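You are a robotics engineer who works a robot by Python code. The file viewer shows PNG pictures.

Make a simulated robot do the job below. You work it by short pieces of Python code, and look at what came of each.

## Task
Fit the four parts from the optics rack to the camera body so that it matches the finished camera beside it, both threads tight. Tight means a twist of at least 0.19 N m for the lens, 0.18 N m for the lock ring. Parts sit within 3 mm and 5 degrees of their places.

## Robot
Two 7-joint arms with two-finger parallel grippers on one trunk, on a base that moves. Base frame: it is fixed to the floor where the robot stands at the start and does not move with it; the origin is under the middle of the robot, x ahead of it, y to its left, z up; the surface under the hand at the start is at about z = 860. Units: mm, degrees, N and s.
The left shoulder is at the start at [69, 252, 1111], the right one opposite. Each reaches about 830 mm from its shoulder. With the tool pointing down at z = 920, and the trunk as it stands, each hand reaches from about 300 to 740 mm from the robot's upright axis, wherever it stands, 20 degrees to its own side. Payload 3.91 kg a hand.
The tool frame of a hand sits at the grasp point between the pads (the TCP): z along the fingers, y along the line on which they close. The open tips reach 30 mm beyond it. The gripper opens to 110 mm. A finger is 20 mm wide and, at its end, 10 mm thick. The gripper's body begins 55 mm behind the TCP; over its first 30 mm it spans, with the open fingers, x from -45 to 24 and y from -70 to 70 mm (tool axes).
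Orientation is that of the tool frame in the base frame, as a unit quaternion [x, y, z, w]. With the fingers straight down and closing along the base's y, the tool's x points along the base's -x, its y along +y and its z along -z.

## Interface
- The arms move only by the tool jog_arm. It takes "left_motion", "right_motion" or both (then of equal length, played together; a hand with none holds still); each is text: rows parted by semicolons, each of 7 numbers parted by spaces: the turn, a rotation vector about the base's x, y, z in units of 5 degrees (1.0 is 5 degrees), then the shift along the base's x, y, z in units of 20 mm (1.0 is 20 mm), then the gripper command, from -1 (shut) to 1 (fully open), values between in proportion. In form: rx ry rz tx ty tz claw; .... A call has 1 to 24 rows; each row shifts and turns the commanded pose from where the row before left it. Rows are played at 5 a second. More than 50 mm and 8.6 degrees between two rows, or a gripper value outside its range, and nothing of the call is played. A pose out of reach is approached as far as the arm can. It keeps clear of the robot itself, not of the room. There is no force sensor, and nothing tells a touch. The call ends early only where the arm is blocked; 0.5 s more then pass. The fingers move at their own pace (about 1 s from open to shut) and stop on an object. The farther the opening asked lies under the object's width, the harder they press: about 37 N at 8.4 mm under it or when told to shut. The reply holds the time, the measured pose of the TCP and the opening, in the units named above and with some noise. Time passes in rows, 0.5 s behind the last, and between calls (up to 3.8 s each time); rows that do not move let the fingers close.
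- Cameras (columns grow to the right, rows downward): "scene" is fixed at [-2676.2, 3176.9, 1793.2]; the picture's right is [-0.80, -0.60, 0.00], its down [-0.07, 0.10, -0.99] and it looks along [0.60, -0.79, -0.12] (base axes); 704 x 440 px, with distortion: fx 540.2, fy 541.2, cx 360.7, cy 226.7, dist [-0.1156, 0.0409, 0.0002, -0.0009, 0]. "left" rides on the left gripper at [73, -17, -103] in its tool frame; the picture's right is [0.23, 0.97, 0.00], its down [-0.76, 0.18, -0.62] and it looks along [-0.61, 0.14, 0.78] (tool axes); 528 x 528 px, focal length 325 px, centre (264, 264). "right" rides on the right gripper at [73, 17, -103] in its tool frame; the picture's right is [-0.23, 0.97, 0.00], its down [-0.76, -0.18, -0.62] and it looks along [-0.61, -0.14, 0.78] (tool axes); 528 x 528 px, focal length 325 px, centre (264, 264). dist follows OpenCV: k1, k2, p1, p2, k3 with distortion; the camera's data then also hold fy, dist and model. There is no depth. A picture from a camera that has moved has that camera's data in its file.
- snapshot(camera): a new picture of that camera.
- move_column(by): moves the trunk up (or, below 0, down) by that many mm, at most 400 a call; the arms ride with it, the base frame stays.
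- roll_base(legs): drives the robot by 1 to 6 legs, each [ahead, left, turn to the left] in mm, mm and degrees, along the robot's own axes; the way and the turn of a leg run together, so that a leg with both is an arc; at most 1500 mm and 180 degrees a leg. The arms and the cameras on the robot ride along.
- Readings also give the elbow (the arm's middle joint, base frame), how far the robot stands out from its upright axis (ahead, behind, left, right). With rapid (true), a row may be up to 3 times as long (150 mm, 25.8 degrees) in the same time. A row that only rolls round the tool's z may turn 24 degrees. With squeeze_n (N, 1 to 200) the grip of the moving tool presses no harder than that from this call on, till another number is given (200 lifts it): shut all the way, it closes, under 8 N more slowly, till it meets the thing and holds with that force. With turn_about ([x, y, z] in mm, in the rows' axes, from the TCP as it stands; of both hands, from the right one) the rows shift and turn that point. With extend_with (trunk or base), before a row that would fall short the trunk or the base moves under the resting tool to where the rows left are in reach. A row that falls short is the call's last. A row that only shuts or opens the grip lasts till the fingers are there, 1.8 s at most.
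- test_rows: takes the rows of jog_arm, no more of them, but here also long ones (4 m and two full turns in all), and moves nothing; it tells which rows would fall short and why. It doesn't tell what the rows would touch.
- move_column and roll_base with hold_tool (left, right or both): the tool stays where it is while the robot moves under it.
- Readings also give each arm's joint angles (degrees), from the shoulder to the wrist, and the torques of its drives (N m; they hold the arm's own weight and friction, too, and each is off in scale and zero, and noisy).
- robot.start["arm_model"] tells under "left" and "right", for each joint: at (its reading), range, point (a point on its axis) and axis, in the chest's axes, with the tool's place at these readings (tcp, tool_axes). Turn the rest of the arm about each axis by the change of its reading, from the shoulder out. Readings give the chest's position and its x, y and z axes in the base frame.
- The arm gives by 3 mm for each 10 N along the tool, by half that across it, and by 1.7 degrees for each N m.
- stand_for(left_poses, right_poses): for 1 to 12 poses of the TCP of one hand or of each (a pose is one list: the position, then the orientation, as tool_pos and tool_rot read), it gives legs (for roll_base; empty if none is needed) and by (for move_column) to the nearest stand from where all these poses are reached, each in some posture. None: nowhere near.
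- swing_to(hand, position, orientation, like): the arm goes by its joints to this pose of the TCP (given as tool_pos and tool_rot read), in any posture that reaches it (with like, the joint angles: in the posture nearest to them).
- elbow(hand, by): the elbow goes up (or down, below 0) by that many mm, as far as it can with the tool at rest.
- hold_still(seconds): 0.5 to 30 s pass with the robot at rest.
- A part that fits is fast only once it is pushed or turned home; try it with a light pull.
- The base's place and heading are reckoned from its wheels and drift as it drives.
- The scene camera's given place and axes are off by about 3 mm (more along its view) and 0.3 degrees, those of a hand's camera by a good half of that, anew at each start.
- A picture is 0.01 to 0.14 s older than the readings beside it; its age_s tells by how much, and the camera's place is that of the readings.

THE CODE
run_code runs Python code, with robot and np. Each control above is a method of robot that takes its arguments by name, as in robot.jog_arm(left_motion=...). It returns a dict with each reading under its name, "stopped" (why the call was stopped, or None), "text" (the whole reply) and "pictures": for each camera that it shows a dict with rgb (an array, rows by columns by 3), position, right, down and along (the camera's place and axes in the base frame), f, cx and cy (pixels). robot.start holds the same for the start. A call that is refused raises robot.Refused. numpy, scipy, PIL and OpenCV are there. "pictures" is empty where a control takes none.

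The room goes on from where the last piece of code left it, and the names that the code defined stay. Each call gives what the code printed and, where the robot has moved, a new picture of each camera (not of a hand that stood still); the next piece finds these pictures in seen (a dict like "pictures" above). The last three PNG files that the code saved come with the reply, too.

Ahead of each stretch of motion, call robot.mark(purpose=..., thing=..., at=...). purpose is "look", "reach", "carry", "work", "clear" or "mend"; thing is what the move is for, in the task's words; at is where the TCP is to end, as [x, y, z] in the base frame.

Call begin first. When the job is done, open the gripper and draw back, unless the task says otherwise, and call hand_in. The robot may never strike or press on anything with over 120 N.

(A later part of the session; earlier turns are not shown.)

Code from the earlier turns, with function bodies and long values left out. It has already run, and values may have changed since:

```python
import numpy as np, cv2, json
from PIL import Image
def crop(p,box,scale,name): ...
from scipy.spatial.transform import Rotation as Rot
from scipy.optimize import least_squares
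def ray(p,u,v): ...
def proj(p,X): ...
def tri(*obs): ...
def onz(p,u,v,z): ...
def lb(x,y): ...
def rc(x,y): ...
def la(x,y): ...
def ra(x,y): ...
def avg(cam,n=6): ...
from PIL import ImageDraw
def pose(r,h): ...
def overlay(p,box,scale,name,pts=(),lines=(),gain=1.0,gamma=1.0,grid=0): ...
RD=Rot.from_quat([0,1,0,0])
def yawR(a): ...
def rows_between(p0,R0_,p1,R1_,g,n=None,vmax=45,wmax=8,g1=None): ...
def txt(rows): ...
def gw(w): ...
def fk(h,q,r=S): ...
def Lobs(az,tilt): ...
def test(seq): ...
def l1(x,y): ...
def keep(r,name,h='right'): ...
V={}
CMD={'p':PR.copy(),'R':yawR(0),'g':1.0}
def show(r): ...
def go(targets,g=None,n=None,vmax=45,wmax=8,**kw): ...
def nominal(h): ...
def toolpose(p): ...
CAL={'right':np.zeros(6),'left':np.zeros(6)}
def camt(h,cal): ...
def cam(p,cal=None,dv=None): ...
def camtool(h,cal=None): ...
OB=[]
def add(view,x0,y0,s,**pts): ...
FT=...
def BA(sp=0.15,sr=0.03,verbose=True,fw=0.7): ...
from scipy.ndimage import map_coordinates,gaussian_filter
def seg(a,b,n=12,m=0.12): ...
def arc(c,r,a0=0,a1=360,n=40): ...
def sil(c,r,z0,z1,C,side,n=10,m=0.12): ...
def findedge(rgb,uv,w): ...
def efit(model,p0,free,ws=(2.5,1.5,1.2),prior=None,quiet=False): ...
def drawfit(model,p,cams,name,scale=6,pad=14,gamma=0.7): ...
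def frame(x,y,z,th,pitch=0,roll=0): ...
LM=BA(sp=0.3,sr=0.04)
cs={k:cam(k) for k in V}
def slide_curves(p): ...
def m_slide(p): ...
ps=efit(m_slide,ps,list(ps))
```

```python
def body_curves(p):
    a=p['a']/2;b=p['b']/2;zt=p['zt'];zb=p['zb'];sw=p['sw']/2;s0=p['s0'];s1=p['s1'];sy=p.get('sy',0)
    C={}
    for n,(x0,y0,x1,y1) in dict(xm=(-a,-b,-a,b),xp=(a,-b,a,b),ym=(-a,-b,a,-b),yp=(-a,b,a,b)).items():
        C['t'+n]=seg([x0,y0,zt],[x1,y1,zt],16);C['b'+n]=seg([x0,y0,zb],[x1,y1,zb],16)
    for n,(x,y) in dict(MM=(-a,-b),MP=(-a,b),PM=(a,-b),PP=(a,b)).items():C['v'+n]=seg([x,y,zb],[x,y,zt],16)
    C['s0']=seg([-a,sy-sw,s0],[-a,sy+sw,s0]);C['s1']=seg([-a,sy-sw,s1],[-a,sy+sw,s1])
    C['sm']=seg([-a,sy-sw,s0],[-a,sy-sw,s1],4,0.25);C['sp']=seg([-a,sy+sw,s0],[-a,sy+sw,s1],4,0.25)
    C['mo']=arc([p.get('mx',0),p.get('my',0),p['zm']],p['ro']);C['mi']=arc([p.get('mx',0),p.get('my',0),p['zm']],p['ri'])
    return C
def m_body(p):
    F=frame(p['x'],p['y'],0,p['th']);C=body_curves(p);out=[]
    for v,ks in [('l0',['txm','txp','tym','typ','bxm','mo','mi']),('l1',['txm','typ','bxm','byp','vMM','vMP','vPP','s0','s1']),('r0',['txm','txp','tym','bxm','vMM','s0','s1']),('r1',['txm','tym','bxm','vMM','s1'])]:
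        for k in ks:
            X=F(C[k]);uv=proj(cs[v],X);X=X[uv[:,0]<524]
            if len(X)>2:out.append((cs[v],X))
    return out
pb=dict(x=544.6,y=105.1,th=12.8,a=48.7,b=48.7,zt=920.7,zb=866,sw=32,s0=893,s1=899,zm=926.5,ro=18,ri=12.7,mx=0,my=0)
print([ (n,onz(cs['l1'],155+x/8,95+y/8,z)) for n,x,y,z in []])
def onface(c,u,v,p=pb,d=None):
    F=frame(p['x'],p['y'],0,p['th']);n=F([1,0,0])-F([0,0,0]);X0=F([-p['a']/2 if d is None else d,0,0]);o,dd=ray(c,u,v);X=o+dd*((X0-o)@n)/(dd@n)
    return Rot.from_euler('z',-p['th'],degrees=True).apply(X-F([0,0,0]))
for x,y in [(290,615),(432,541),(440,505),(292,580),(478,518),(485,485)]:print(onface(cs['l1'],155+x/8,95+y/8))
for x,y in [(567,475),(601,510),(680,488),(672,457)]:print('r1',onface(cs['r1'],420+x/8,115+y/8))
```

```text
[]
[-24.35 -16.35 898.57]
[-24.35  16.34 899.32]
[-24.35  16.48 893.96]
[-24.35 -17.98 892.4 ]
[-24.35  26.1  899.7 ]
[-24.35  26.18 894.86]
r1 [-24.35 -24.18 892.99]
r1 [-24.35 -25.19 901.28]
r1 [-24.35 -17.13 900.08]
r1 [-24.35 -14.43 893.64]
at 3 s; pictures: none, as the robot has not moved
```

```python
pb.update(s0=893.3,s1=899.5)
pb=efit(m_body,pb,[k for k in pb if k!='sw'],ws=(1.8,1.3,1.1),prior=dict(mx=0.3,my=0.3))
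drawfit(m_body,pb,[cs['l1'],cs['r1']],'a.png')
# sample
def m_samp(p):
    q=dict(pb);q.update(zt=p['zt'],zb=p['zb']);F=frame(p['x'],p['y'],0,p['th']);C=body_curves(q);out=[]
    for v,ks in [('l1',['txm','typ','bxm','byp','vMM','vMP','vPP']),('l0',['vMM','bym','tym'])]:out+=[(cs[v],F(C[k])) for k in ks]
    Fs=lambda X:F(np.asarray(X)+[-pb['a']/2-p['gap'],0,p['tz']]);q=dict(ps);q['h']=p['h'];Cs=slide_curves(q);w=ps['w']/2;l=ps['l'];h=p['h']
    Cs['vb']=seg([-l,w,0],[-l,w,-h],6);Cs['vb2']=seg([-l,-w,0],[-l,-w,-h],6);Cs['vf']=seg([0,w,0],[0,w,-8],5);Cs['rb']=seg([-l,w,-h],[0,w,-h],6)
    for v,ks in [('l1',['back','front','left','right','bot','vb2','vf','rb']),('l0',['front','left','right'])]:out+=[(cs[v],Fs(Cs[k])) for k in ks]
    return out
print(tri((cs['l0'],355+530/9,95+333/9),(cs['l1'],305+340/5,548/5)),tri((cs['l0'],355+741/9,95+333/9),(cs['l1'],305+557/5,440/5)))
psm=dict(x=520,y=303.3,th=12.8,zt=pb['zt'],zb=pb['zb'],gap=2,tz=908.5,h=14.5)
psm=efit(m_samp,psm,list(psm),ws=(4,2.5,1.5))
drawfit(m_samp,psm,[cs['l1'],cs['l0']],'b.png')
```

```text
Traceback (most recent call last):
  File "code16", line 3, in <module>
    pb=efit(m_body,pb,[k for k in pb if k!='sw'],ws=(1.8,1.3,1.1),prior=dict(mx=0.3,my=0.3))
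  File "code14", line 29, in efit
    s=least_squares(res,[p[k] for k in free],loss='cauchy',x_scale=1.0);p.update(zip(free,s.x))
  File "code14", line 26, in res
    r=[(((proj(c,X)-e)*nn).sum(1))[ok]/0.25 for (c,X),(e,nn,ok) in zip(model(q),E)]
          ~~~~~~~~~^~
ValueError: operands could not be broadcast together with shapes (16,2) (11,2)
at 3 s; pictures: none, as the robot has not moved
```

```python
_fe=findedge
def findedge(rgb,uv,w):
    e,nn,ok=_fe(rgb,uv,w);return e,nn,ok&(uv.min(1)>4)&(uv.max(1)<524)
def m_body(p):
    F=frame(p['x'],p['y'],0,p['th']);C=body_curves(p);out=[]
    for v,ks in [('l0',['txm','txp','tym','typ','bxm','mo','mi']),('l1',['txm','typ','bxm','byp','vMM','vMP','vPP','s0','s1']),('r0',['txm','txp','tym','bxm','vMM','s0','s1']),('r1',['txm','tym','bxm','vMM','s1'])]:
        out+=[(cs[v],F(C[k])) for k in ks]
    return out
pb=efit(m_body,pb,[k for k in pb if k!='sw'],ws=(1.8,1.3,1.1),prior=dict(mx=0.3,my=0.3))
drawfit(m_body,pb,[cs['l1'],cs['r1']],'a.png')
def m_samp(p):
    q=dict(pb);q.update(zt=p['zt'],zb=p['zb']);F=frame(p['x'],p['y'],0,p['th']);C=body_curves(q);out=[]
    for v,ks in [('l1',['txm','typ','bxm','byp','vMM','vMP','vPP']),('l0',['vMM','bym','tym'])]:out+=[(cs[v],F(C[k])) for k in ks]
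    Fs=lambda X:F(np.asarray(X)+[-pb['a']/2-p['gap'],0,p['tz']]);q=dict(ps);q['h']=p['h'];Cs=slide_curves(q);w=ps['w']/2;l=ps['l'];h=p['h']
    Cs['vb']=seg([-l,w,0],[-l,w,-h],6);Cs['vb2']=seg([-l,-w,0],[-l,-w,-h],6);Cs['vf']=seg([0,w,0],[0,w,-8],5);Cs['rb']=seg([-l,w,-h],[0,w,-h],6)
    for v,ks in [('l1',['back','front','left','right','bot','vb2','vf','rb']),('l0',['front','left','right'])]:out+=[(cs[v],Fs(Cs[k])) for k in ks]
    return out
print(tri((cs['l0'],355+530/9,95+333/9),(cs['l1'],305+340/5,548/5)),tri((cs['l0'],355+741/9,95+333/9),(cs['l1'],305+557/5,440/5)))
psm=dict(x=520,y=303.3,th=12.8,zt=pb['zt'],zb=pb['zb'],gap=2,tz=908.5,h=14.5)
psm=efit(m_samp,psm,list(psm),ws=(4,2.5,1.5))
drawfit(m_samp,psm,[cs['l1'],cs['l0']],'b.png')
```

```text
x=544.91(0.06) y=105.59(0.04) th=12.82(0.09) a=49.55(0.10) b=48.87(0.11) zt=920.65(0.08) zb=866.73(0.09) s0=893.17(0.14) s1=900.22(0.15) zm=928.21(0.98) ro=18.23(0.07) ri=12.97(0.07) mx=0.01(0.30) my=-0.09(0.08) | med px 0.10 n=450
(array([499.24, 284.28, 909.2 ]), [0.07, 0.13]) (array([492.26, 313.06, 908.84]), [0.25, 0.49])
x=520.59(0.10) y=304.35(0.02) th=12.72(0.07) zt=921.18(0.11) zb=866.15(0.13) gap=1.71(0.13) tz=910.06(0.12) h=16.36(0.13) | med px 0.11 n=260
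at 3 s; pictures: a.png, b.png
```

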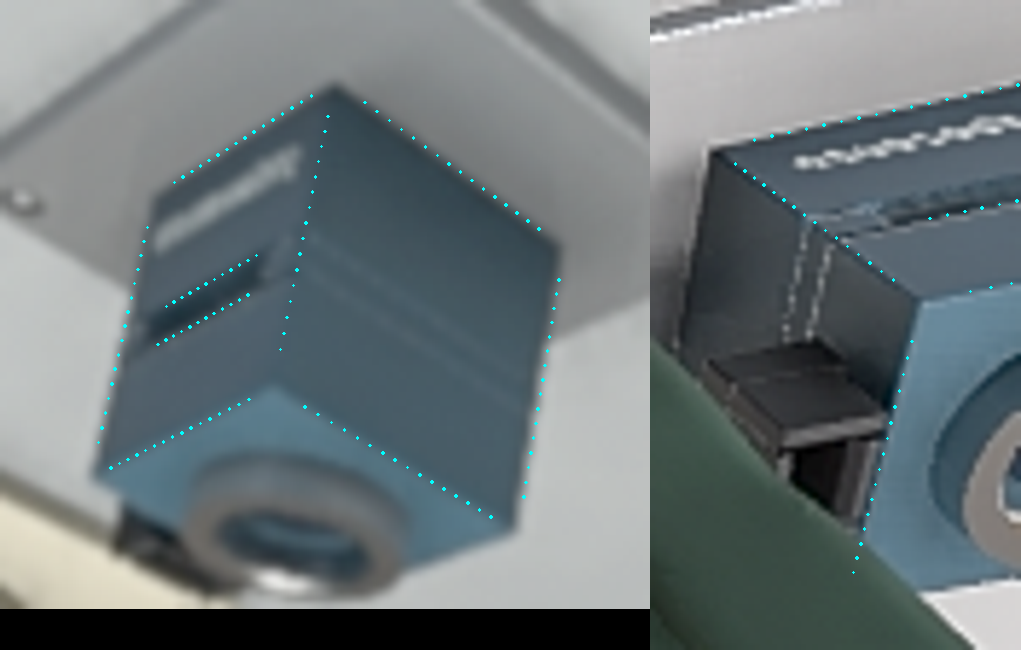

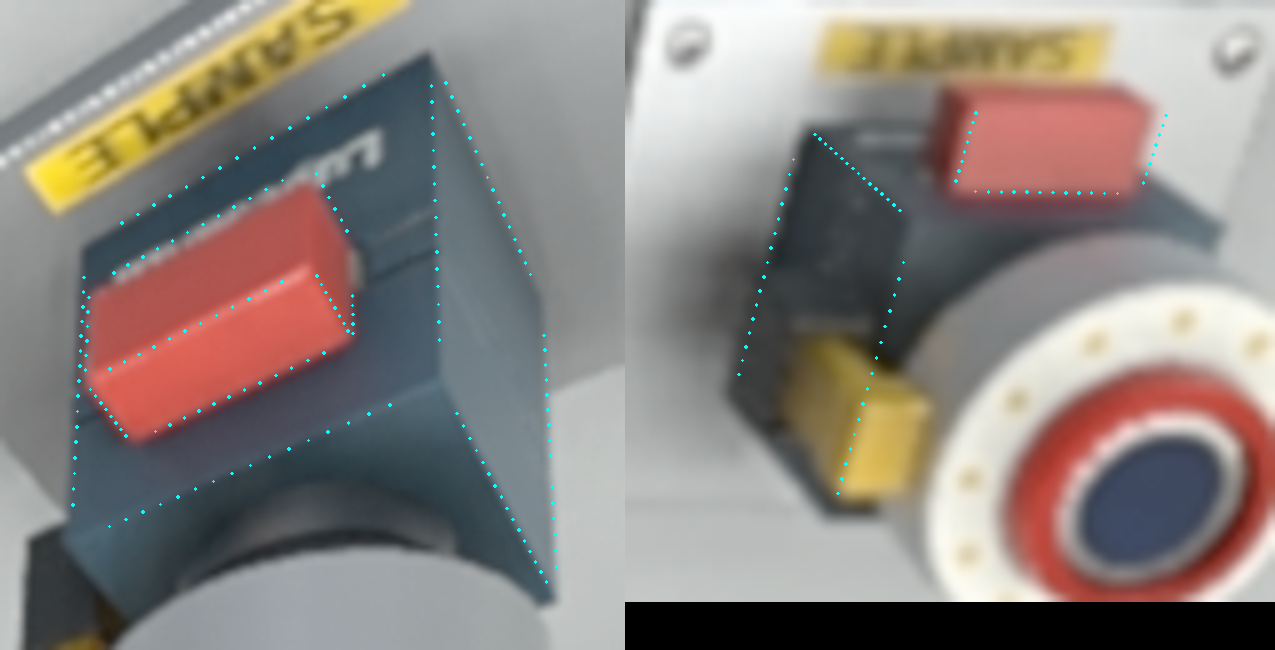

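```python
OFF={'p':np.zeros(3),'R':Rot.identity()}
def update_off(v):
    c=cam(v);OFF['p']=c['P']-CMD['p'];OFF['R']=c['Q']*CMD['R'].inv()
    print('actual',c['P'],(c['Q']*RD.inv()).as_euler('xyz',degrees=True),'off',OFF['p'],OFF['R'].as_rotvec(degrees=True))
def T(p,yaw,g,n=None):
    Rr=yaw if isinstance(yaw,Rot) else yawR(yaw)
    t=(np.array(p,float)-OFF['p'],OFF['R'].inv()*Rr,g)
    return t if n is None else t+(n,)
update_off('r2')
Fs=frame(ps['x'],ps['y'],0,ps['th']);G=Fs([-10.5,0,905]);print(G)
robot.mark(purpose='reach',thing='filter slide',at=list(G))
r=go([T(G+[0,0,20],12.65,gw(48),2),T(G,12.65,gw(48),2),T(G,12.65,-1,1)])
keep(r,'r3');update_off('r3')
overlay(V['r3'],(190,150,370,330),6,'c.png',gamma=0.6)
```

```text
actual [ 511.06 -108.64  961.91] [ 0.07  0.27 12.76] off [ 1.06 -0.64 -0.09] [ 0.01  0.28 -0.04]
[ 516.42 -108.99  905.  ]
t 5.1 stopped None | pos [515.5, -109.2, 905.0] rot(err,yaw) [-0.27 -0.32 12.74] w 29.2
   q [121.9, 28.2, -96.3, 97.4, -88.5, 84.8, -123.8] tau [24.85, -0.81, 11.92, -0.61, -0.01, 0.04, -0.05]
actual [ 515.67 -111.03  904.31] [-0.37 -0.16 12.77] off [ 0.32 -2.67 -0.78] [-0.32  0.04  0.08]
at 5 s; pictures: scene, right, c.png
```

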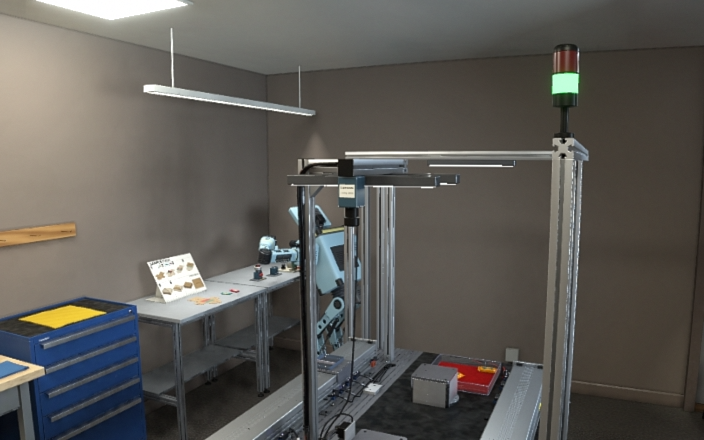

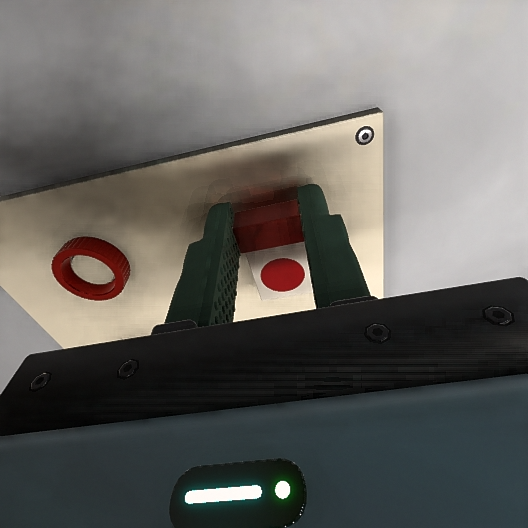

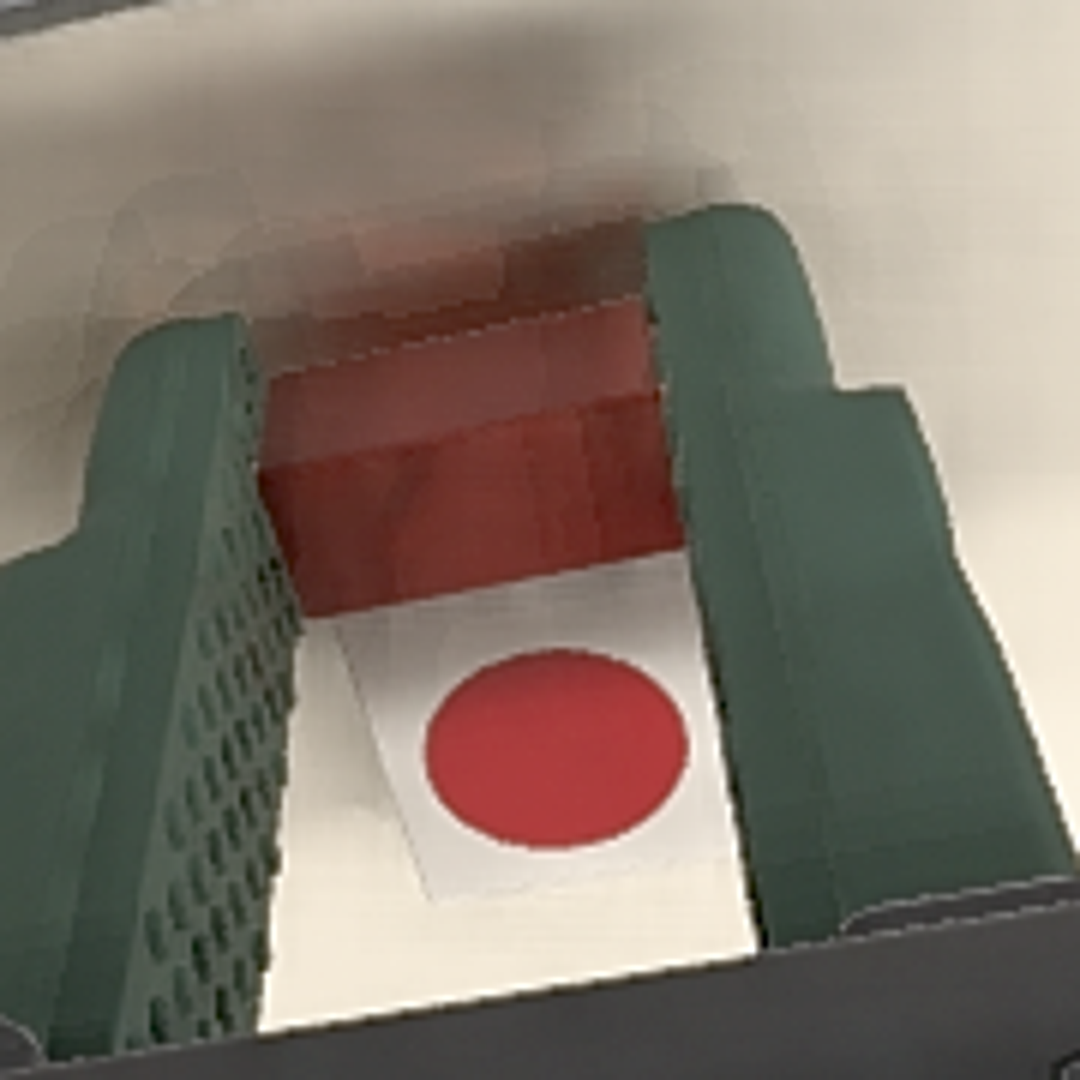

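```python
cs['r3']=cam('r3')
overlay(cs['r3'],(330,95,400,160),14,'a.png',pts=[LM['rs1'],LM['rc1']],gamma=0.8)
print(proj(cs['r3'],[LM['rs1'],LM['rc1']]))
def m_sl3(p):
    F=frame(p['x'],p['y'],p['z'],p['th'],p.get('pi',0));C=slide_curves(p)
    return [(cs['r3'],F(C[k])) for k in ['back','front','bot','pL','pE','dot']]
p3=dict(ps);p3['h']=16.2
p3=efit(m_sl3,p3,['x','y','th','h'],ws=(5,3,1.5))
p3=efit(m_sl3,p3,['x','y','z','th','h'],ws=(1.5,1.2))
drawfit(m_sl3,p3,[cs['r3']],'b.png')
```

```text
[[368.12 139.42]
 [386.34 115.63]]
x=525.36(0.05) y=-109.31(0.16) th=13.59(0.38) h=14.64(0.12) | med px 0.23 n=102
x=523.97(0.19) y=-109.30(0.10) z=890.07(0.25) th=13.27(0.23) h=13.98(0.15) | med px 0.13 n=102
at 5 s; pictures: a.png, b.png
```

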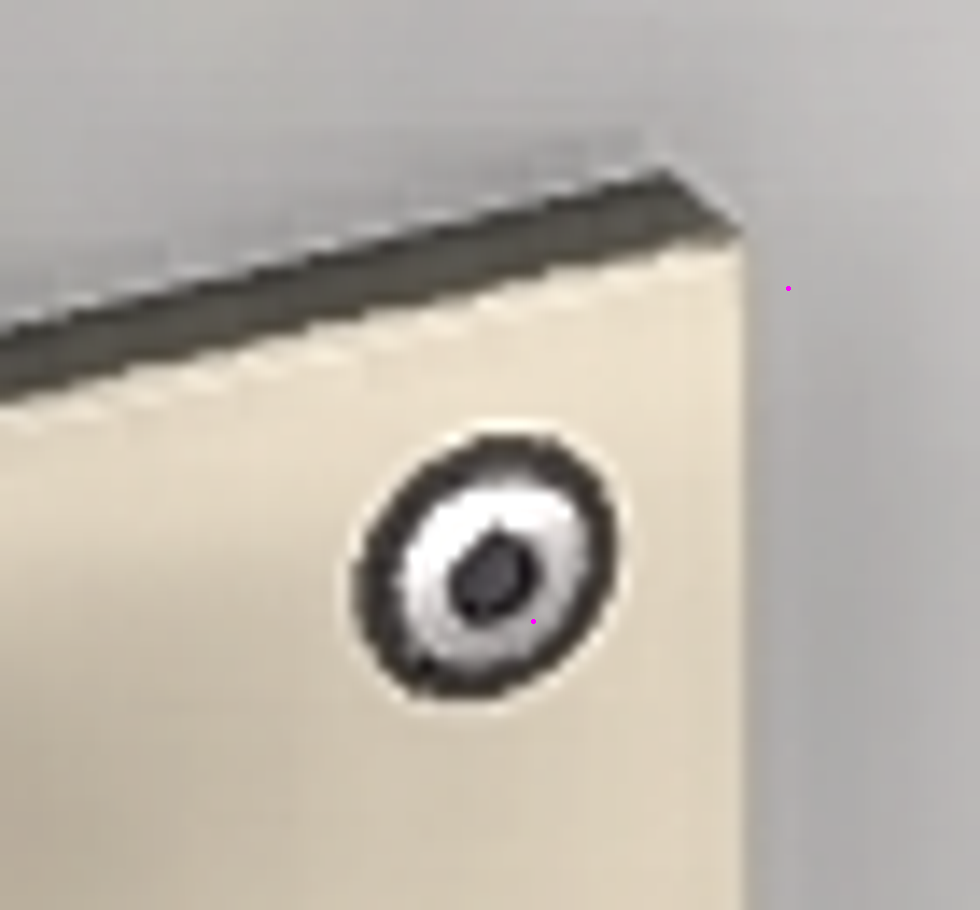

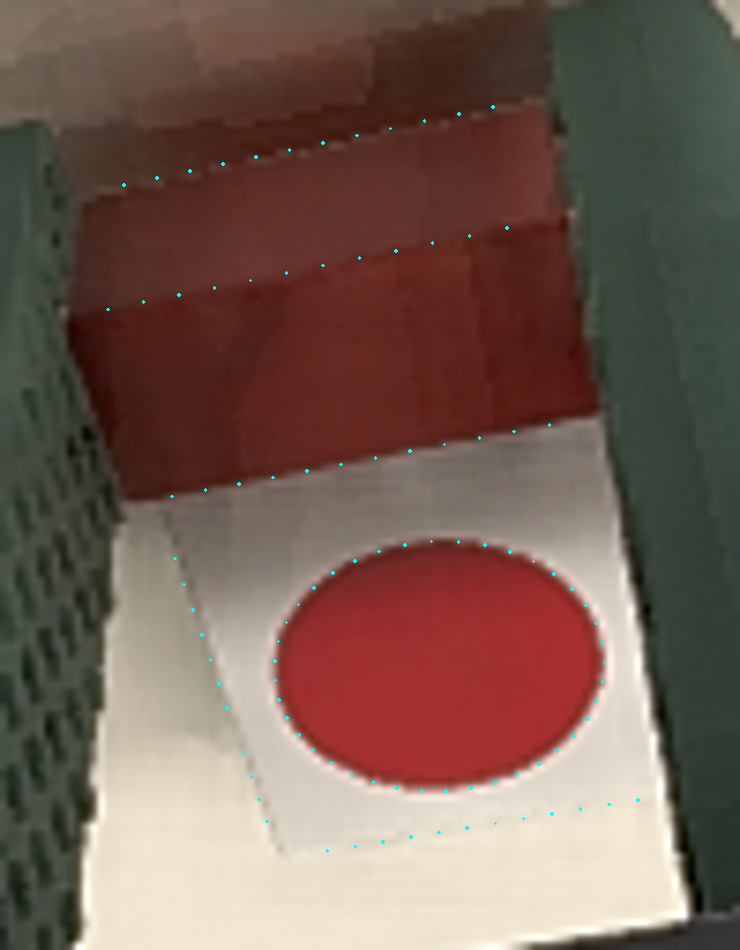

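```python
from scipy.ndimage import binary_dilation,binary_opening
def gmask(v):
    p=V[v]
    if 'mask' not in p:
        a=gaussian_filter(p['rgb'].astype(float),(1,1,0));R_,G_,B_=a[...,0],a[...,1],a[...,2]
        m=binary_opening((G_>R_*1.18+1)&(G_>B_*1.03)&(G_<130),iterations=1)
        yy,xx=np.mgrid[:528,:528]
        m|=(yy>352-xx*0.145) if p['h']=='right' else (yy>268+xx*0.15)
        p['mask']=binary_dilation(m,iterations=4)
    return p['mask']
_f0=_fe
def findedge2(c,X,w):
    uv=proj(c,X);e,nn,ok=_f0(c['rgb'],uv,w);ok&=(uv.min(1)>4)&(uv.max(1)<524)
    if c.get('mask') is not None:
        i=np.clip(uv.astype(int),0,527);ok&=~c['mask'][i[:,1],i[:,0]]
    return e,nn,ok
def efit(model,p0,free,ws=(2.5,1.5,1.2),prior=None,quiet=False,extra=None,sig=0.35):
    p=dict(p0);prior=prior or {}
    pm=np.array([(prior[k][0] if isinstance(prior.get(k),tuple) else p0[k]) for k in free]);psd=np.array([(prior[k][1] if isinstance(prior.get(k),tuple) else prior.get(k,10)) for k in free])
    for w in ws:
        E=[findedge2(c,X,w) for c,X in model(p)]
        def res(x):
            q=dict(p);q.update(zip(free,x))
            r=np.concatenate([(((proj(c,X)-e)*nn).sum(1))[ok]/sig for (c,X),(e,nn,ok) in zip(model(q),E)])
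            r=np.sign(r)*np.sqrt(np.log1p(r*r))
            return np.concatenate([r,(x-pm)/psd]+([extra(q)] if extra else []))
        x0=np.array([p[k] for k in free])
        s=least_squares(lambda d:res(x0+d),np.zeros(len(free)),diff_step=None,max_nfev=12,jac=lambda d:njac(res,x0+d));p.update(zip(free,x0+s.x))
    sd=np.sqrt(np.diag(np.linalg.pinv(s.jac.T@s.jac)));efit.sd=dict(zip(free,sd))
    if not quiet:print(' '.join('%s=%.2f(%.2f)'%(k,p[k],d) for k,d in zip(free,sd)),'| med px %.2f n=%d'%(np.median(np.abs(s.fun))*sig,len(s.fun)))
    return p
def njac(f,x):
    f0=f(x);return np.stack([(f(x+1e-4*np.eye(len(x))[i])-f0)/1e-4 for i in range(len(x))],1)
DV=['dx','dy','dz','rx','ry','rz']
def gcam(v,p):
    h=V[v]['h'];c=cam(v,np.array([p[h[0].upper()+'c'+k] for k in DV]),np.array([p[v+k] for k in DV]));c['mask']=gmask(v);c['v']=v;return c
def plate(x,y,th,a,b,zt,zb,ins,rs,C,n=14):
    F=frame(x,y,0,th);a/=2;b/=2;out=[];cl=Rot.from_euler('z',-th,degrees=True).apply(C-[x,y,0])
    for (x0,y0,x1,y1),vis in [((-a,-b,-a,b),cl[0]<-a),((a,-b,a,b),cl[0]>a),((-a,-b,a,-b),cl[1]<-b),((-a,b,a,b),cl[1]>b)]:
        out.append((F(seg([x0,y0,zt],[x1,y1,zt],n,0.04)),F(seg([x0,y0,zb],[x1,y1,zb],n,0.04))))
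    sc=[F(arc([sx*(a-ins),sy*(b-ins),zt],rs,n=10)) for sx in (-1,1) for sy in (-1,1)]
    return out,sc
# which plate edges are used: (index, 0 top / 1 bottom)
USE={'r0':dict(rack=[(0,1),(2,0),(3,0)],bp=[(0,1),(2,1)],body=['txm','txp','tym','bxm','vMM','s1'],sl=['back','front','left','right','dot'],obj='lrg'),
 'r1':dict(rack=[(0,1),(2,0),(3,0),(1,0)],bp=[(0,1),(2,1)],body=['txm','tym','bxm','vMM','s1'],sl=['back','front','left','right','dot','pL','pR','pE'],obj='lrg'),
 'r2':dict(rack=[(0,1),(2,0),(3,0)],bp=[(0,1),(2,1),(1,0)],body=[],sl=['back','front','left','right','dot','pL','pR','pE'],obj='r'),
 'r3':dict(rack=[(0,1),(2,0),(3,0)],bp=[],body=[],sl=[],obj='r'),
 'l0':dict(rack=[(1,0)],bp=[(1,0),(2,0),(3,0)],body=['txm','txp','tym','typ','bxm','mo','mi'],sl=['front','left','right','dot'],obj='lr',samp=['vMM']),
 'l1':dict(rack=[(0,1),(3,1)],bp=[(0,1),(3,1)],body=['txm','typ','bxm','byp','vMM','vMP','vPP','s0','s1','mo'],sl=[],obj='l',samp=['txm','typ','bxm','byp','vMM','vMP','vPP'])}
def sub(p,pre):return {k[len(pre):]:v for k,v in p.items() if k.startswith(pre)}
def scene_view(p,v,c=None):
    U=USE[v];c=c or gcam(v,p);C=c['position'];out=[]
    if U.get('rack'):
        e,sc=plate(p['k_x'],p['k_y'],p['th'],p['k_a'],p['k_b'],p['zp'],p['z0'],p['k_i'],p['rs'],C,24)
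        out+=[e[i][j] for i,j in U['rack']]+(sc if v!='l1' else [])
    if U.get('bp'):
        e,sc=plate(p['b_x'],p['b_y'],p['th'],p['p_a'],p['p_b'],p['zp'],p['z0'],p['p_i'],p['rs'],C)
        out+=[e[i][j] for i,j in U['bp']]+[sc[i] for i in U.get('bs',range(4))]
    b=sub(p,'b_');b['zb']=p['zp'];Cb=body_curves(b);F=frame(p['b_x'],p['b_y'],0,p['th'])
    out+=[F(Cb[k]) for k in U.get('body',[])]
    if U.get('samp'):
        F=frame(p['S_x'],p['S_y'],0,p['th']);out+=[F(Cb[k]) for k in U['samp']]
        out+=[plate(p['S_x'],p['S_y'],p['th'],p['p_a'],p['p_b'],p['zp'],p['z0'],p['p_i'],p['rs'],C)[1][i] for i in U.get('ss',range(4))]
    if U.get('sl'):
        s=sub(p,'s_');Cs=slide_curves(s);F=frame(s['x'],s['y'],s['z'],s['th']);out+=[F(Cs[k]) for k in U['sl']]
    ob=U.get('obj','')
    if 'l' in ob:out+=[arc([p['L_x'],p['L_y'],p['L_z']],p['L_r']),arc([p['L_x'],p['L_y'],p['L_z']],p['L_ri'])]
    if 'g' in ob:out+=[arc([p['G_x'],p['G_y'],p['G_z']],p['G_r'],n=24)]
    if 'r' in ob:
        az=np.degrees(np.arctan2(C[1]-p['N_y'],C[0]-p['N_x']));az=V[v].setdefault('azN',az)
        out+=[arc([p['N_x'],p['N_y'],p['N_z']],p['N_r'],az+100,az+260,16),arc([p['N_x'],p['N_y'],p['N_z']],p['N_ri'],az-60,az+60,12),arc([p['N_x'],p['N_y'],p['N_zb']],p['N_r'],az-75,az+75,16)]
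    return [(c,X) for X in out]
W=dict(th=12.8,z0=860,zp=866,rs=3.6,k_a=187.5,k_b=218.5,k_i=7.2,p_a=86,p_b=105.5,p_i=6.2,S_x=psm['x'],S_y=psm['y'],
  L_x=643.85,L_y=-178.3,L_z=919.9,L_r=28,L_ri=18,G_x=630.5,G_y=-84.4,G_z=913.9,G_r=11.5,N_x=554,N_y=-203.5,N_z=877,N_r=18.5,N_ri=13,N_zb=866)
W['k_x'],W['k_y']=(LM['rs2'][:2]+LM['rs3'][:2])/2
W.update({'b_'+k:v for k,v in pb.items()});W.update({'s_'+k:v for k,v in ps.items()})
for h in CAL:W.update({h[0].upper()+'c'+k:x for k,x in zip(DV,CAL[h])})
for v in USE:W.update({v+k:x for k,x in zip(DV,V[v].get('dv',np.zeros(6)))})
W.update(r3dx=1.0,r3dy=1.6)
def showview(v,p,name,box=None,sc=2.4,model=None):
    out=scene_view(p,v) if model is None else model;c=out[0][0]
    overlay(c,box or (0,0,528,360),sc,name,gamma=0.7)
    im=Image.open(name);d=ImageDraw.Draw(im);b=np.array((box or (0,0))[:2])
    for cc,X in out:
        for u,w in (proj(c,X)-b)*sc:d.ellipse([u-1.2,w-1.2,u+1.2,w+1.2],fill=(0,255,255))
    im.save(name)
showview('r1',W,'a.png');showview('r3',W,'b.png');showview('l0',W,'c.png')
```

```text
at 5 s; pictures: a.png, b.png, c.png
```

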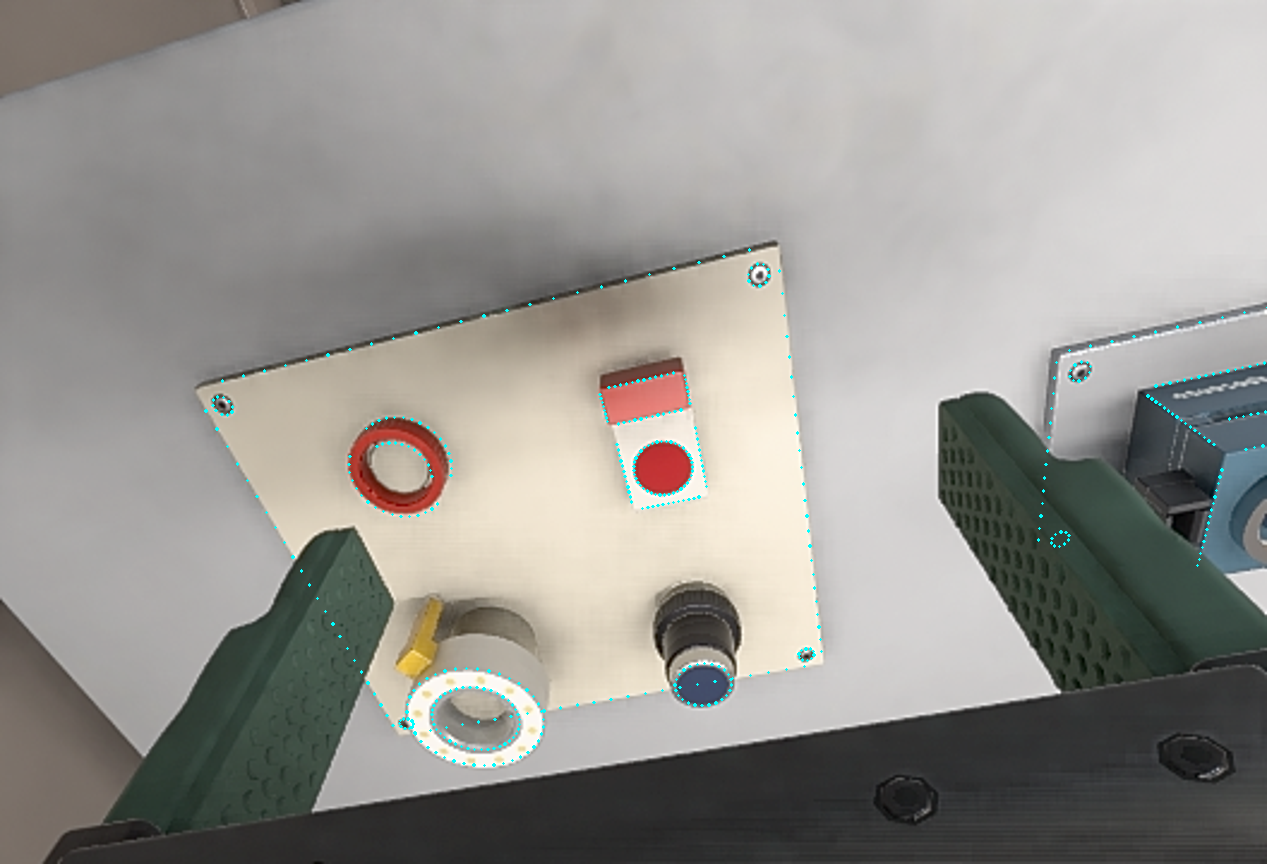

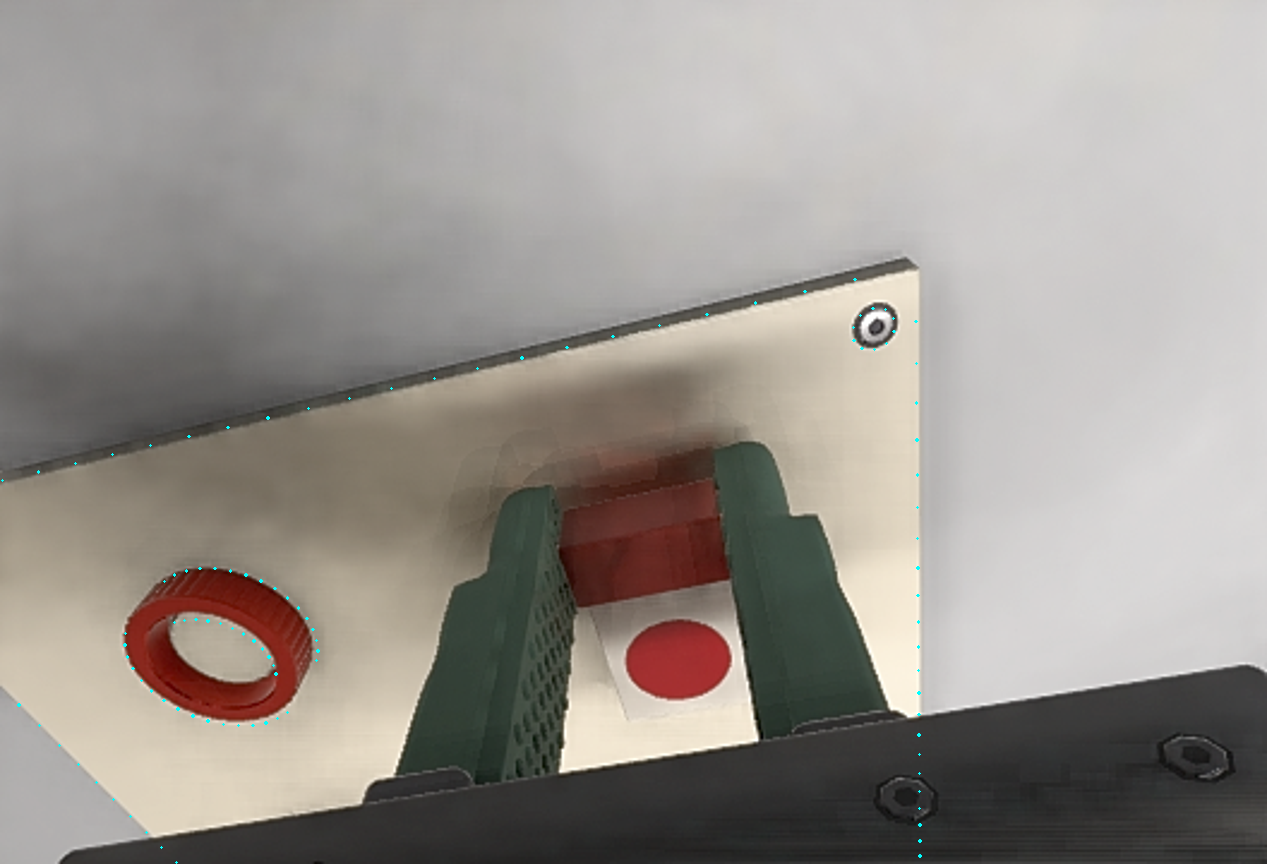

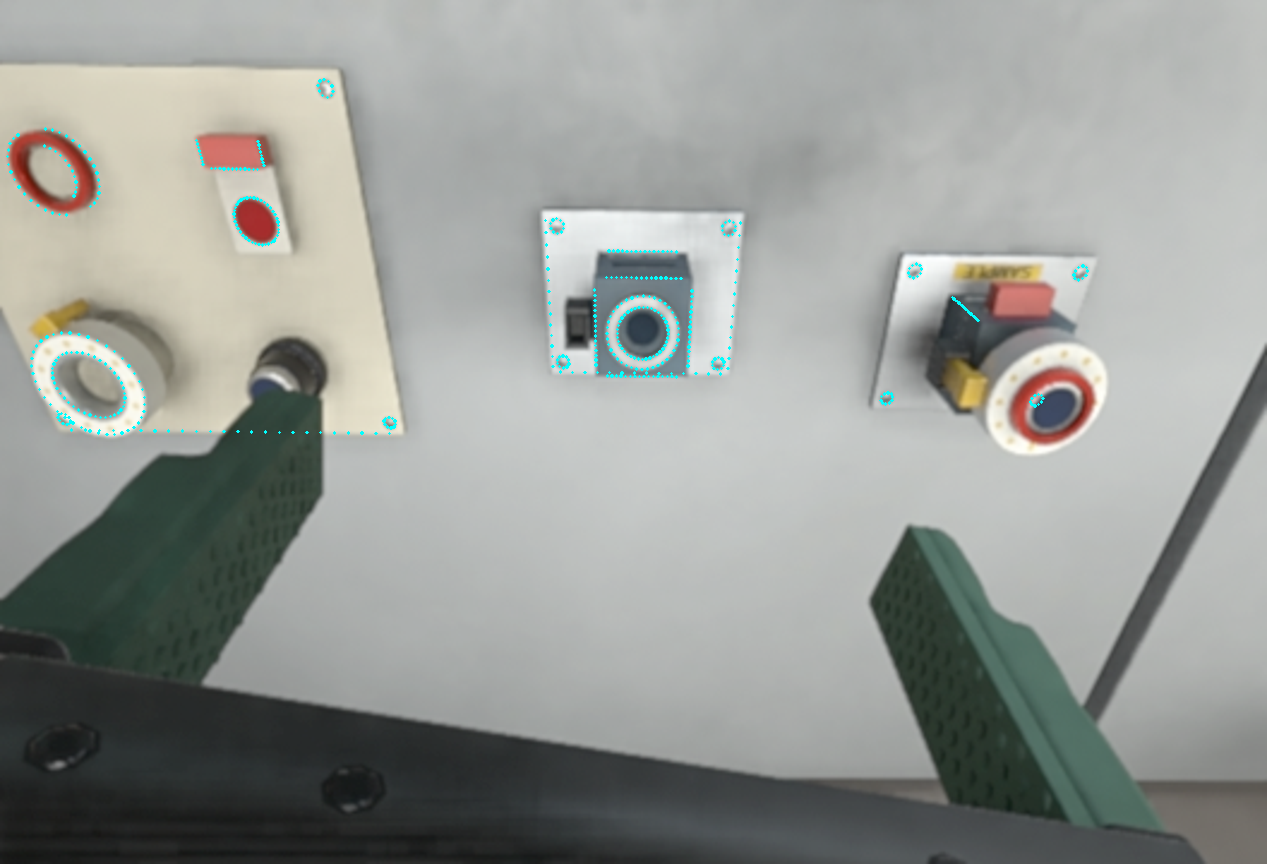

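```python
add('r3',330,95,14,rs1=(487,567),rc1=(742,240))
add('r3',0,0,2.4,nC=(213,661));add('r2',0,160,6,nC=(753,407));add('r1',70,140,8,nC=(758,450));add('r0',220,110,6,nC=(379,541))
OB[:]=[o for o in OB if o[1] not in('rc2','tbL','tbR')]
FT+=[(1,-1,29.4,(190+237/6,150+314/6)),(1,1,29.4,(190+646/6,150+226/6))]
LM=BA(sp=0.8,sr=0.15)
for n in ['rs1','rs2','rs3','rc1','rc3','nC','sMM','sPP','lens','ltop']:print(n,LM[n])
Rz=Rot.from_euler('z',-12.8,degrees=True)
zp=LM['rs1'][2]
for v,u,w in [('r1',130+1066/5,90+932/5),('r2',225+867/7,90+54/7),('r2',47/6,160+130/6)]:print(Rz.apply(onz(cam(v),u,w,zp)-(LM['rs2']+LM['rs3'])/2))
print(Rz.apply(LM['rs1']-(LM['rs2']+LM['rs3'])/2))
for v,u,w,z in [('r2',428+527/7,120+274/7,zp-6),('r2',428+397/7,120+1055/7,zp),('r2',428+358/7,120+1017/7,zp-6),('l0',200+551/5,70+93/5,zp),('l0',200+521/5,70+431/5,zp)]:print(Rz.apply(onz(cam(v),u,w,z)-(LM['sMM']+LM['sPP'])/2))
print(Rz.apply(LM['sMM']-(LM['sMM']+LM['sPP'])/2))
```

```text
cost 36.696861365704095 rms 0.1718868435517202 cal [-0.09 -1.32  1.73  0.14  0.11  0.01 -0.08 -0.13  3.75 -0.12  0.05 -0.19  9.4  29.71] 
sd [0.43 0.46 0.73 0.15 0.15 0.12 1.19 1.21 1.63 0.16 0.15 0.17 0.16 0.6 ]
finger res [-0.44 -0.25  0.05  0.75  0.21 -0.29 -0.24 -0.56  0.71 -0.01  0.64  0.11 -1.21  0.32  1.42 -0.41 -1.77  0.48]
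l0 [ 0.34 -0.06  0.13  0.01  0.    0.05]
l1 [ 0.04  0.02 -0.71  0.02 -0.01  0.06]
r0 [-0.03 -0.16 -0.22 -0.02  0.01 -0.01]
r1 [-0.98 -0.47  0.49  0.02  0.02  0.01]
r2 [-0.28 -0.02 -0.11 -0.09  0.02  0.01]
r3 [ 0.82  1.03  0.33  0.07  0.01 -0.12]
big ('l0', 'tTR') [-0.22  0.6 ]
big ('l0', 'tBR') [-0.27  0.67]
big ('r0', 'rc3') [0.02 0.61]
rs1 [485.15 -69.34 865.41]
rs2 [655.09 -31.24 864.41]
rs3 [ 529.92 -268.46  865.75]
rc1 [476.2  -63.43 864.34]
rc3 [ 524.13 -277.06  865.35]
nC [ 552.82 -204.66  876.11]
sMM [519.25  51.72 865.36]
sPP [570.11 159.36 865.41]
lens [629.61 -84.77 914.49]
ltop [ 644.16 -178.77  919.21]
[ 94.01 109.58   0.33]
[-94.63 109.87   0.33]
[ -94.85 -108.88    0.33]
[-86.85 102.29   0.33]
[-45.11 -55.75  -5.98]
[ 44.15 -54.67   0.02]
[ 43.13 -56.03  -5.98]
[-44.39  54.51   0.02]
[43.78 54.63  0.02]
[-36.72 -46.85  -0.03]
at 5 s; pictures: none, as the robot has not moved
```

```python
W.update(zp=865.3,z0=859.3,k_a=189,k_b=219.5,k_i=7.6,p_a=88.6,p_b=109.6,p_i=7.7,rs=3.9,N_x=552.8,N_y=-204.66,N_z=876.1,N_zb=865.3,N_r=17.7,N_ri=12.5,G_x=629.6,G_y=-84.8,G_z=914.5,L_x=644.2,L_y=-178.8,L_z=919.2)
W['k_x'],W['k_y']=(LM['rs2'][:2]+LM['rs3'][:2])/2
W['b_x'],W['b_y']=(LM['sMM'][:2]+LM['sPP'][:2])/2
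for k in ['b_zt','b_s0','b_s1','b_zm','s_z']:W[k]-=0.7
for h in CAL:W.update({h[0].upper()+'c'+k:x for k,x in zip(DV,CAL[h])})
for v in USE:W.update({v+k:x for k,x in zip(DV,V[v].get('dv',np.zeros(6)))})
W.update(hw=9.4,ft=29.7)
USE['l0']['ss']=[0,1,2];USE['l1']['ss']=[0,3];USE['l1']['bs']=[0,1,3];USE['r0']['bs']=[0,2];USE['r1']['bs']=[0];USE['r2']['bs']=[0,2]
def allviews(p):return sum([scene_view(p,v) for v in USE],[])
def fing(p):
    ct=camtool('right',np.array([p['Rc'+k] for k in DV]))
    return np.array([proj(ct,[sx*p['hw'],sy*w/2,p['ft']])-px for sx,sy,w,px in FT]).ravel()/0.8
def priors():
    pr={'hw':(10,0.5),'ft':(30,0.3)}
    for v in USE:pr.update({v+k:(0,0.8 if k[0]=='d' else 0.15) for k in DV})
    for h in 'RL':pr.update({h+'c'+k:(0,1.8 if k[0]=='d' else 0.2) for k in DV})
    return pr
fixed={'b_th','b_zb','b_sw','b_mx','b_my','s_h'}
def syncW():
    for h in CAL:CAL[h]=np.array([W[h[0].upper()+'c'+k] for k in DV])
    for v in USE:V[v]['dv']=np.array([W[v+k] for k in DV])
import time;t0=time.time()
W=efit(allviews,W,[k for k in W if k not in fixed],ws=(1.6,1.2),prior=priors(),extra=fing);syncW();print(time.time()-t0)
showview('r3',W,'b.png');showview('r2',W,'a.png');showview('l1',W,'c.png',box=(30,0,528,270),sc=2.8)
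```

```text
th=12.82(0.10) z0=857.89(0.75) zp=865.67(0.74) rs=3.88(0.03) k_a=188.00(0.43) k_b=218.59(0.47) k_i=7.31(0.05) p_a=89.34(0.25) p_b=109.50(0.29) p_i=7.66(0.09) S_x=519.41(0.81) S_y=306.05(0.95) L_x=644.01(0.68) L_y=-178.23(0.51) L_z=920.74(0.69) L_r=27.83(0.08) L_ri=19.01(0.06) G_x=630.42(1.53) G_y=-84.22(0.58) G_z=914.15(1.80) G_r=11.49(0.12) N_x=553.19(0.59) N_y=-204.06(0.50) N_z=877.06(0.75) N_r=17.99(0.08) N_ri=13.79(0.10) N_zb=866.65(0.79) k_x=592.36(0.59) k_y=-149.38(0.47) b_x=544.25(0.58) b_y=105.93(0.61) b_a=49.62(0.13) b_b=49.68(0.14) b_zt=920.18(0.67) b_s0=892.41(0.72) b_s1=899.50(0.71) b_zm=928.41(0.68) b_ro=18.25(0.08) b_ri=13.02(0.08) s_x=525.97(0.51) s_y=-106.99(0.42) s_z=888.68(0.76) s_th=12.78(0.15) s_w=29.70(0.11) s_l=13.40(0.09) s_pw=29.55(0.11) s_pz=8.97(0.35) s_pl=39.93(0.23) s_dx=24.84(0.18) s_dr=11.11(0.04) Rcdx=0.10(0.30) Rcdy=-1.73(0.27) Rcdz=1.90(0.46) Rcrx=0.07(0.08) Rcry=0.05(0.08) Rcrz=-0.12(0.10) Lcdx=0.58(0.82) Lcdy=-0.25(0.87) Lcdz=1.64(0.90) Lcrx=-0.10(0.10) Lcry=0.13(0.10) Lcrz=-0.20(0.12) r0dx=0.10(0.57) r0dy=-0.29(0.57) r0dz=-0.56(0.63) r0rx=-0.07(0.08) r0ry=0.06(0.09) r0rz=-0.01(0.07) r1dx=-1.37(0.41) r1dy=-0.54(0.41) r1dz=0.19(0.41) r1rx=-0.05(0.08) r1ry=-0.07(0.09) r1rz=0.03(0.07) r2dx=-0.44(0.41) r2dy=-0.25(0.40) r2dz=0.13(0.42) r2rx=-0.01(0.07) r2ry=-0.03(0.09) r2rz=0.07(0.07) r3dx=0.97(0.41) r3dy=1.13(0.42) r3dz=0.90(0.47) r3rx=0.19(0.10) r3ry=0.08(0.12) r3rz=-0.02(0.08) l0dx=0.59(0.66) l0dy=-0.83(0.62) l0dz=-0.06(0.58) l0rx=0.21(0.10) l0ry=0.01(0.10) l0rz=0.07(0.10) l1dx=0.22(0.65) l1dy=0.86(0.65) l1dz=-0.60(0.61) l1rx=-0.06(0.10) l1ry=0.09(0.10) l1rz=0.00(0.10) hw=9.43(0.14) ft=29.86(0.29) | med px 0.13 n=2264
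47.95161581039429
at 5 s; pictures: b.png, a.png, c.png
```

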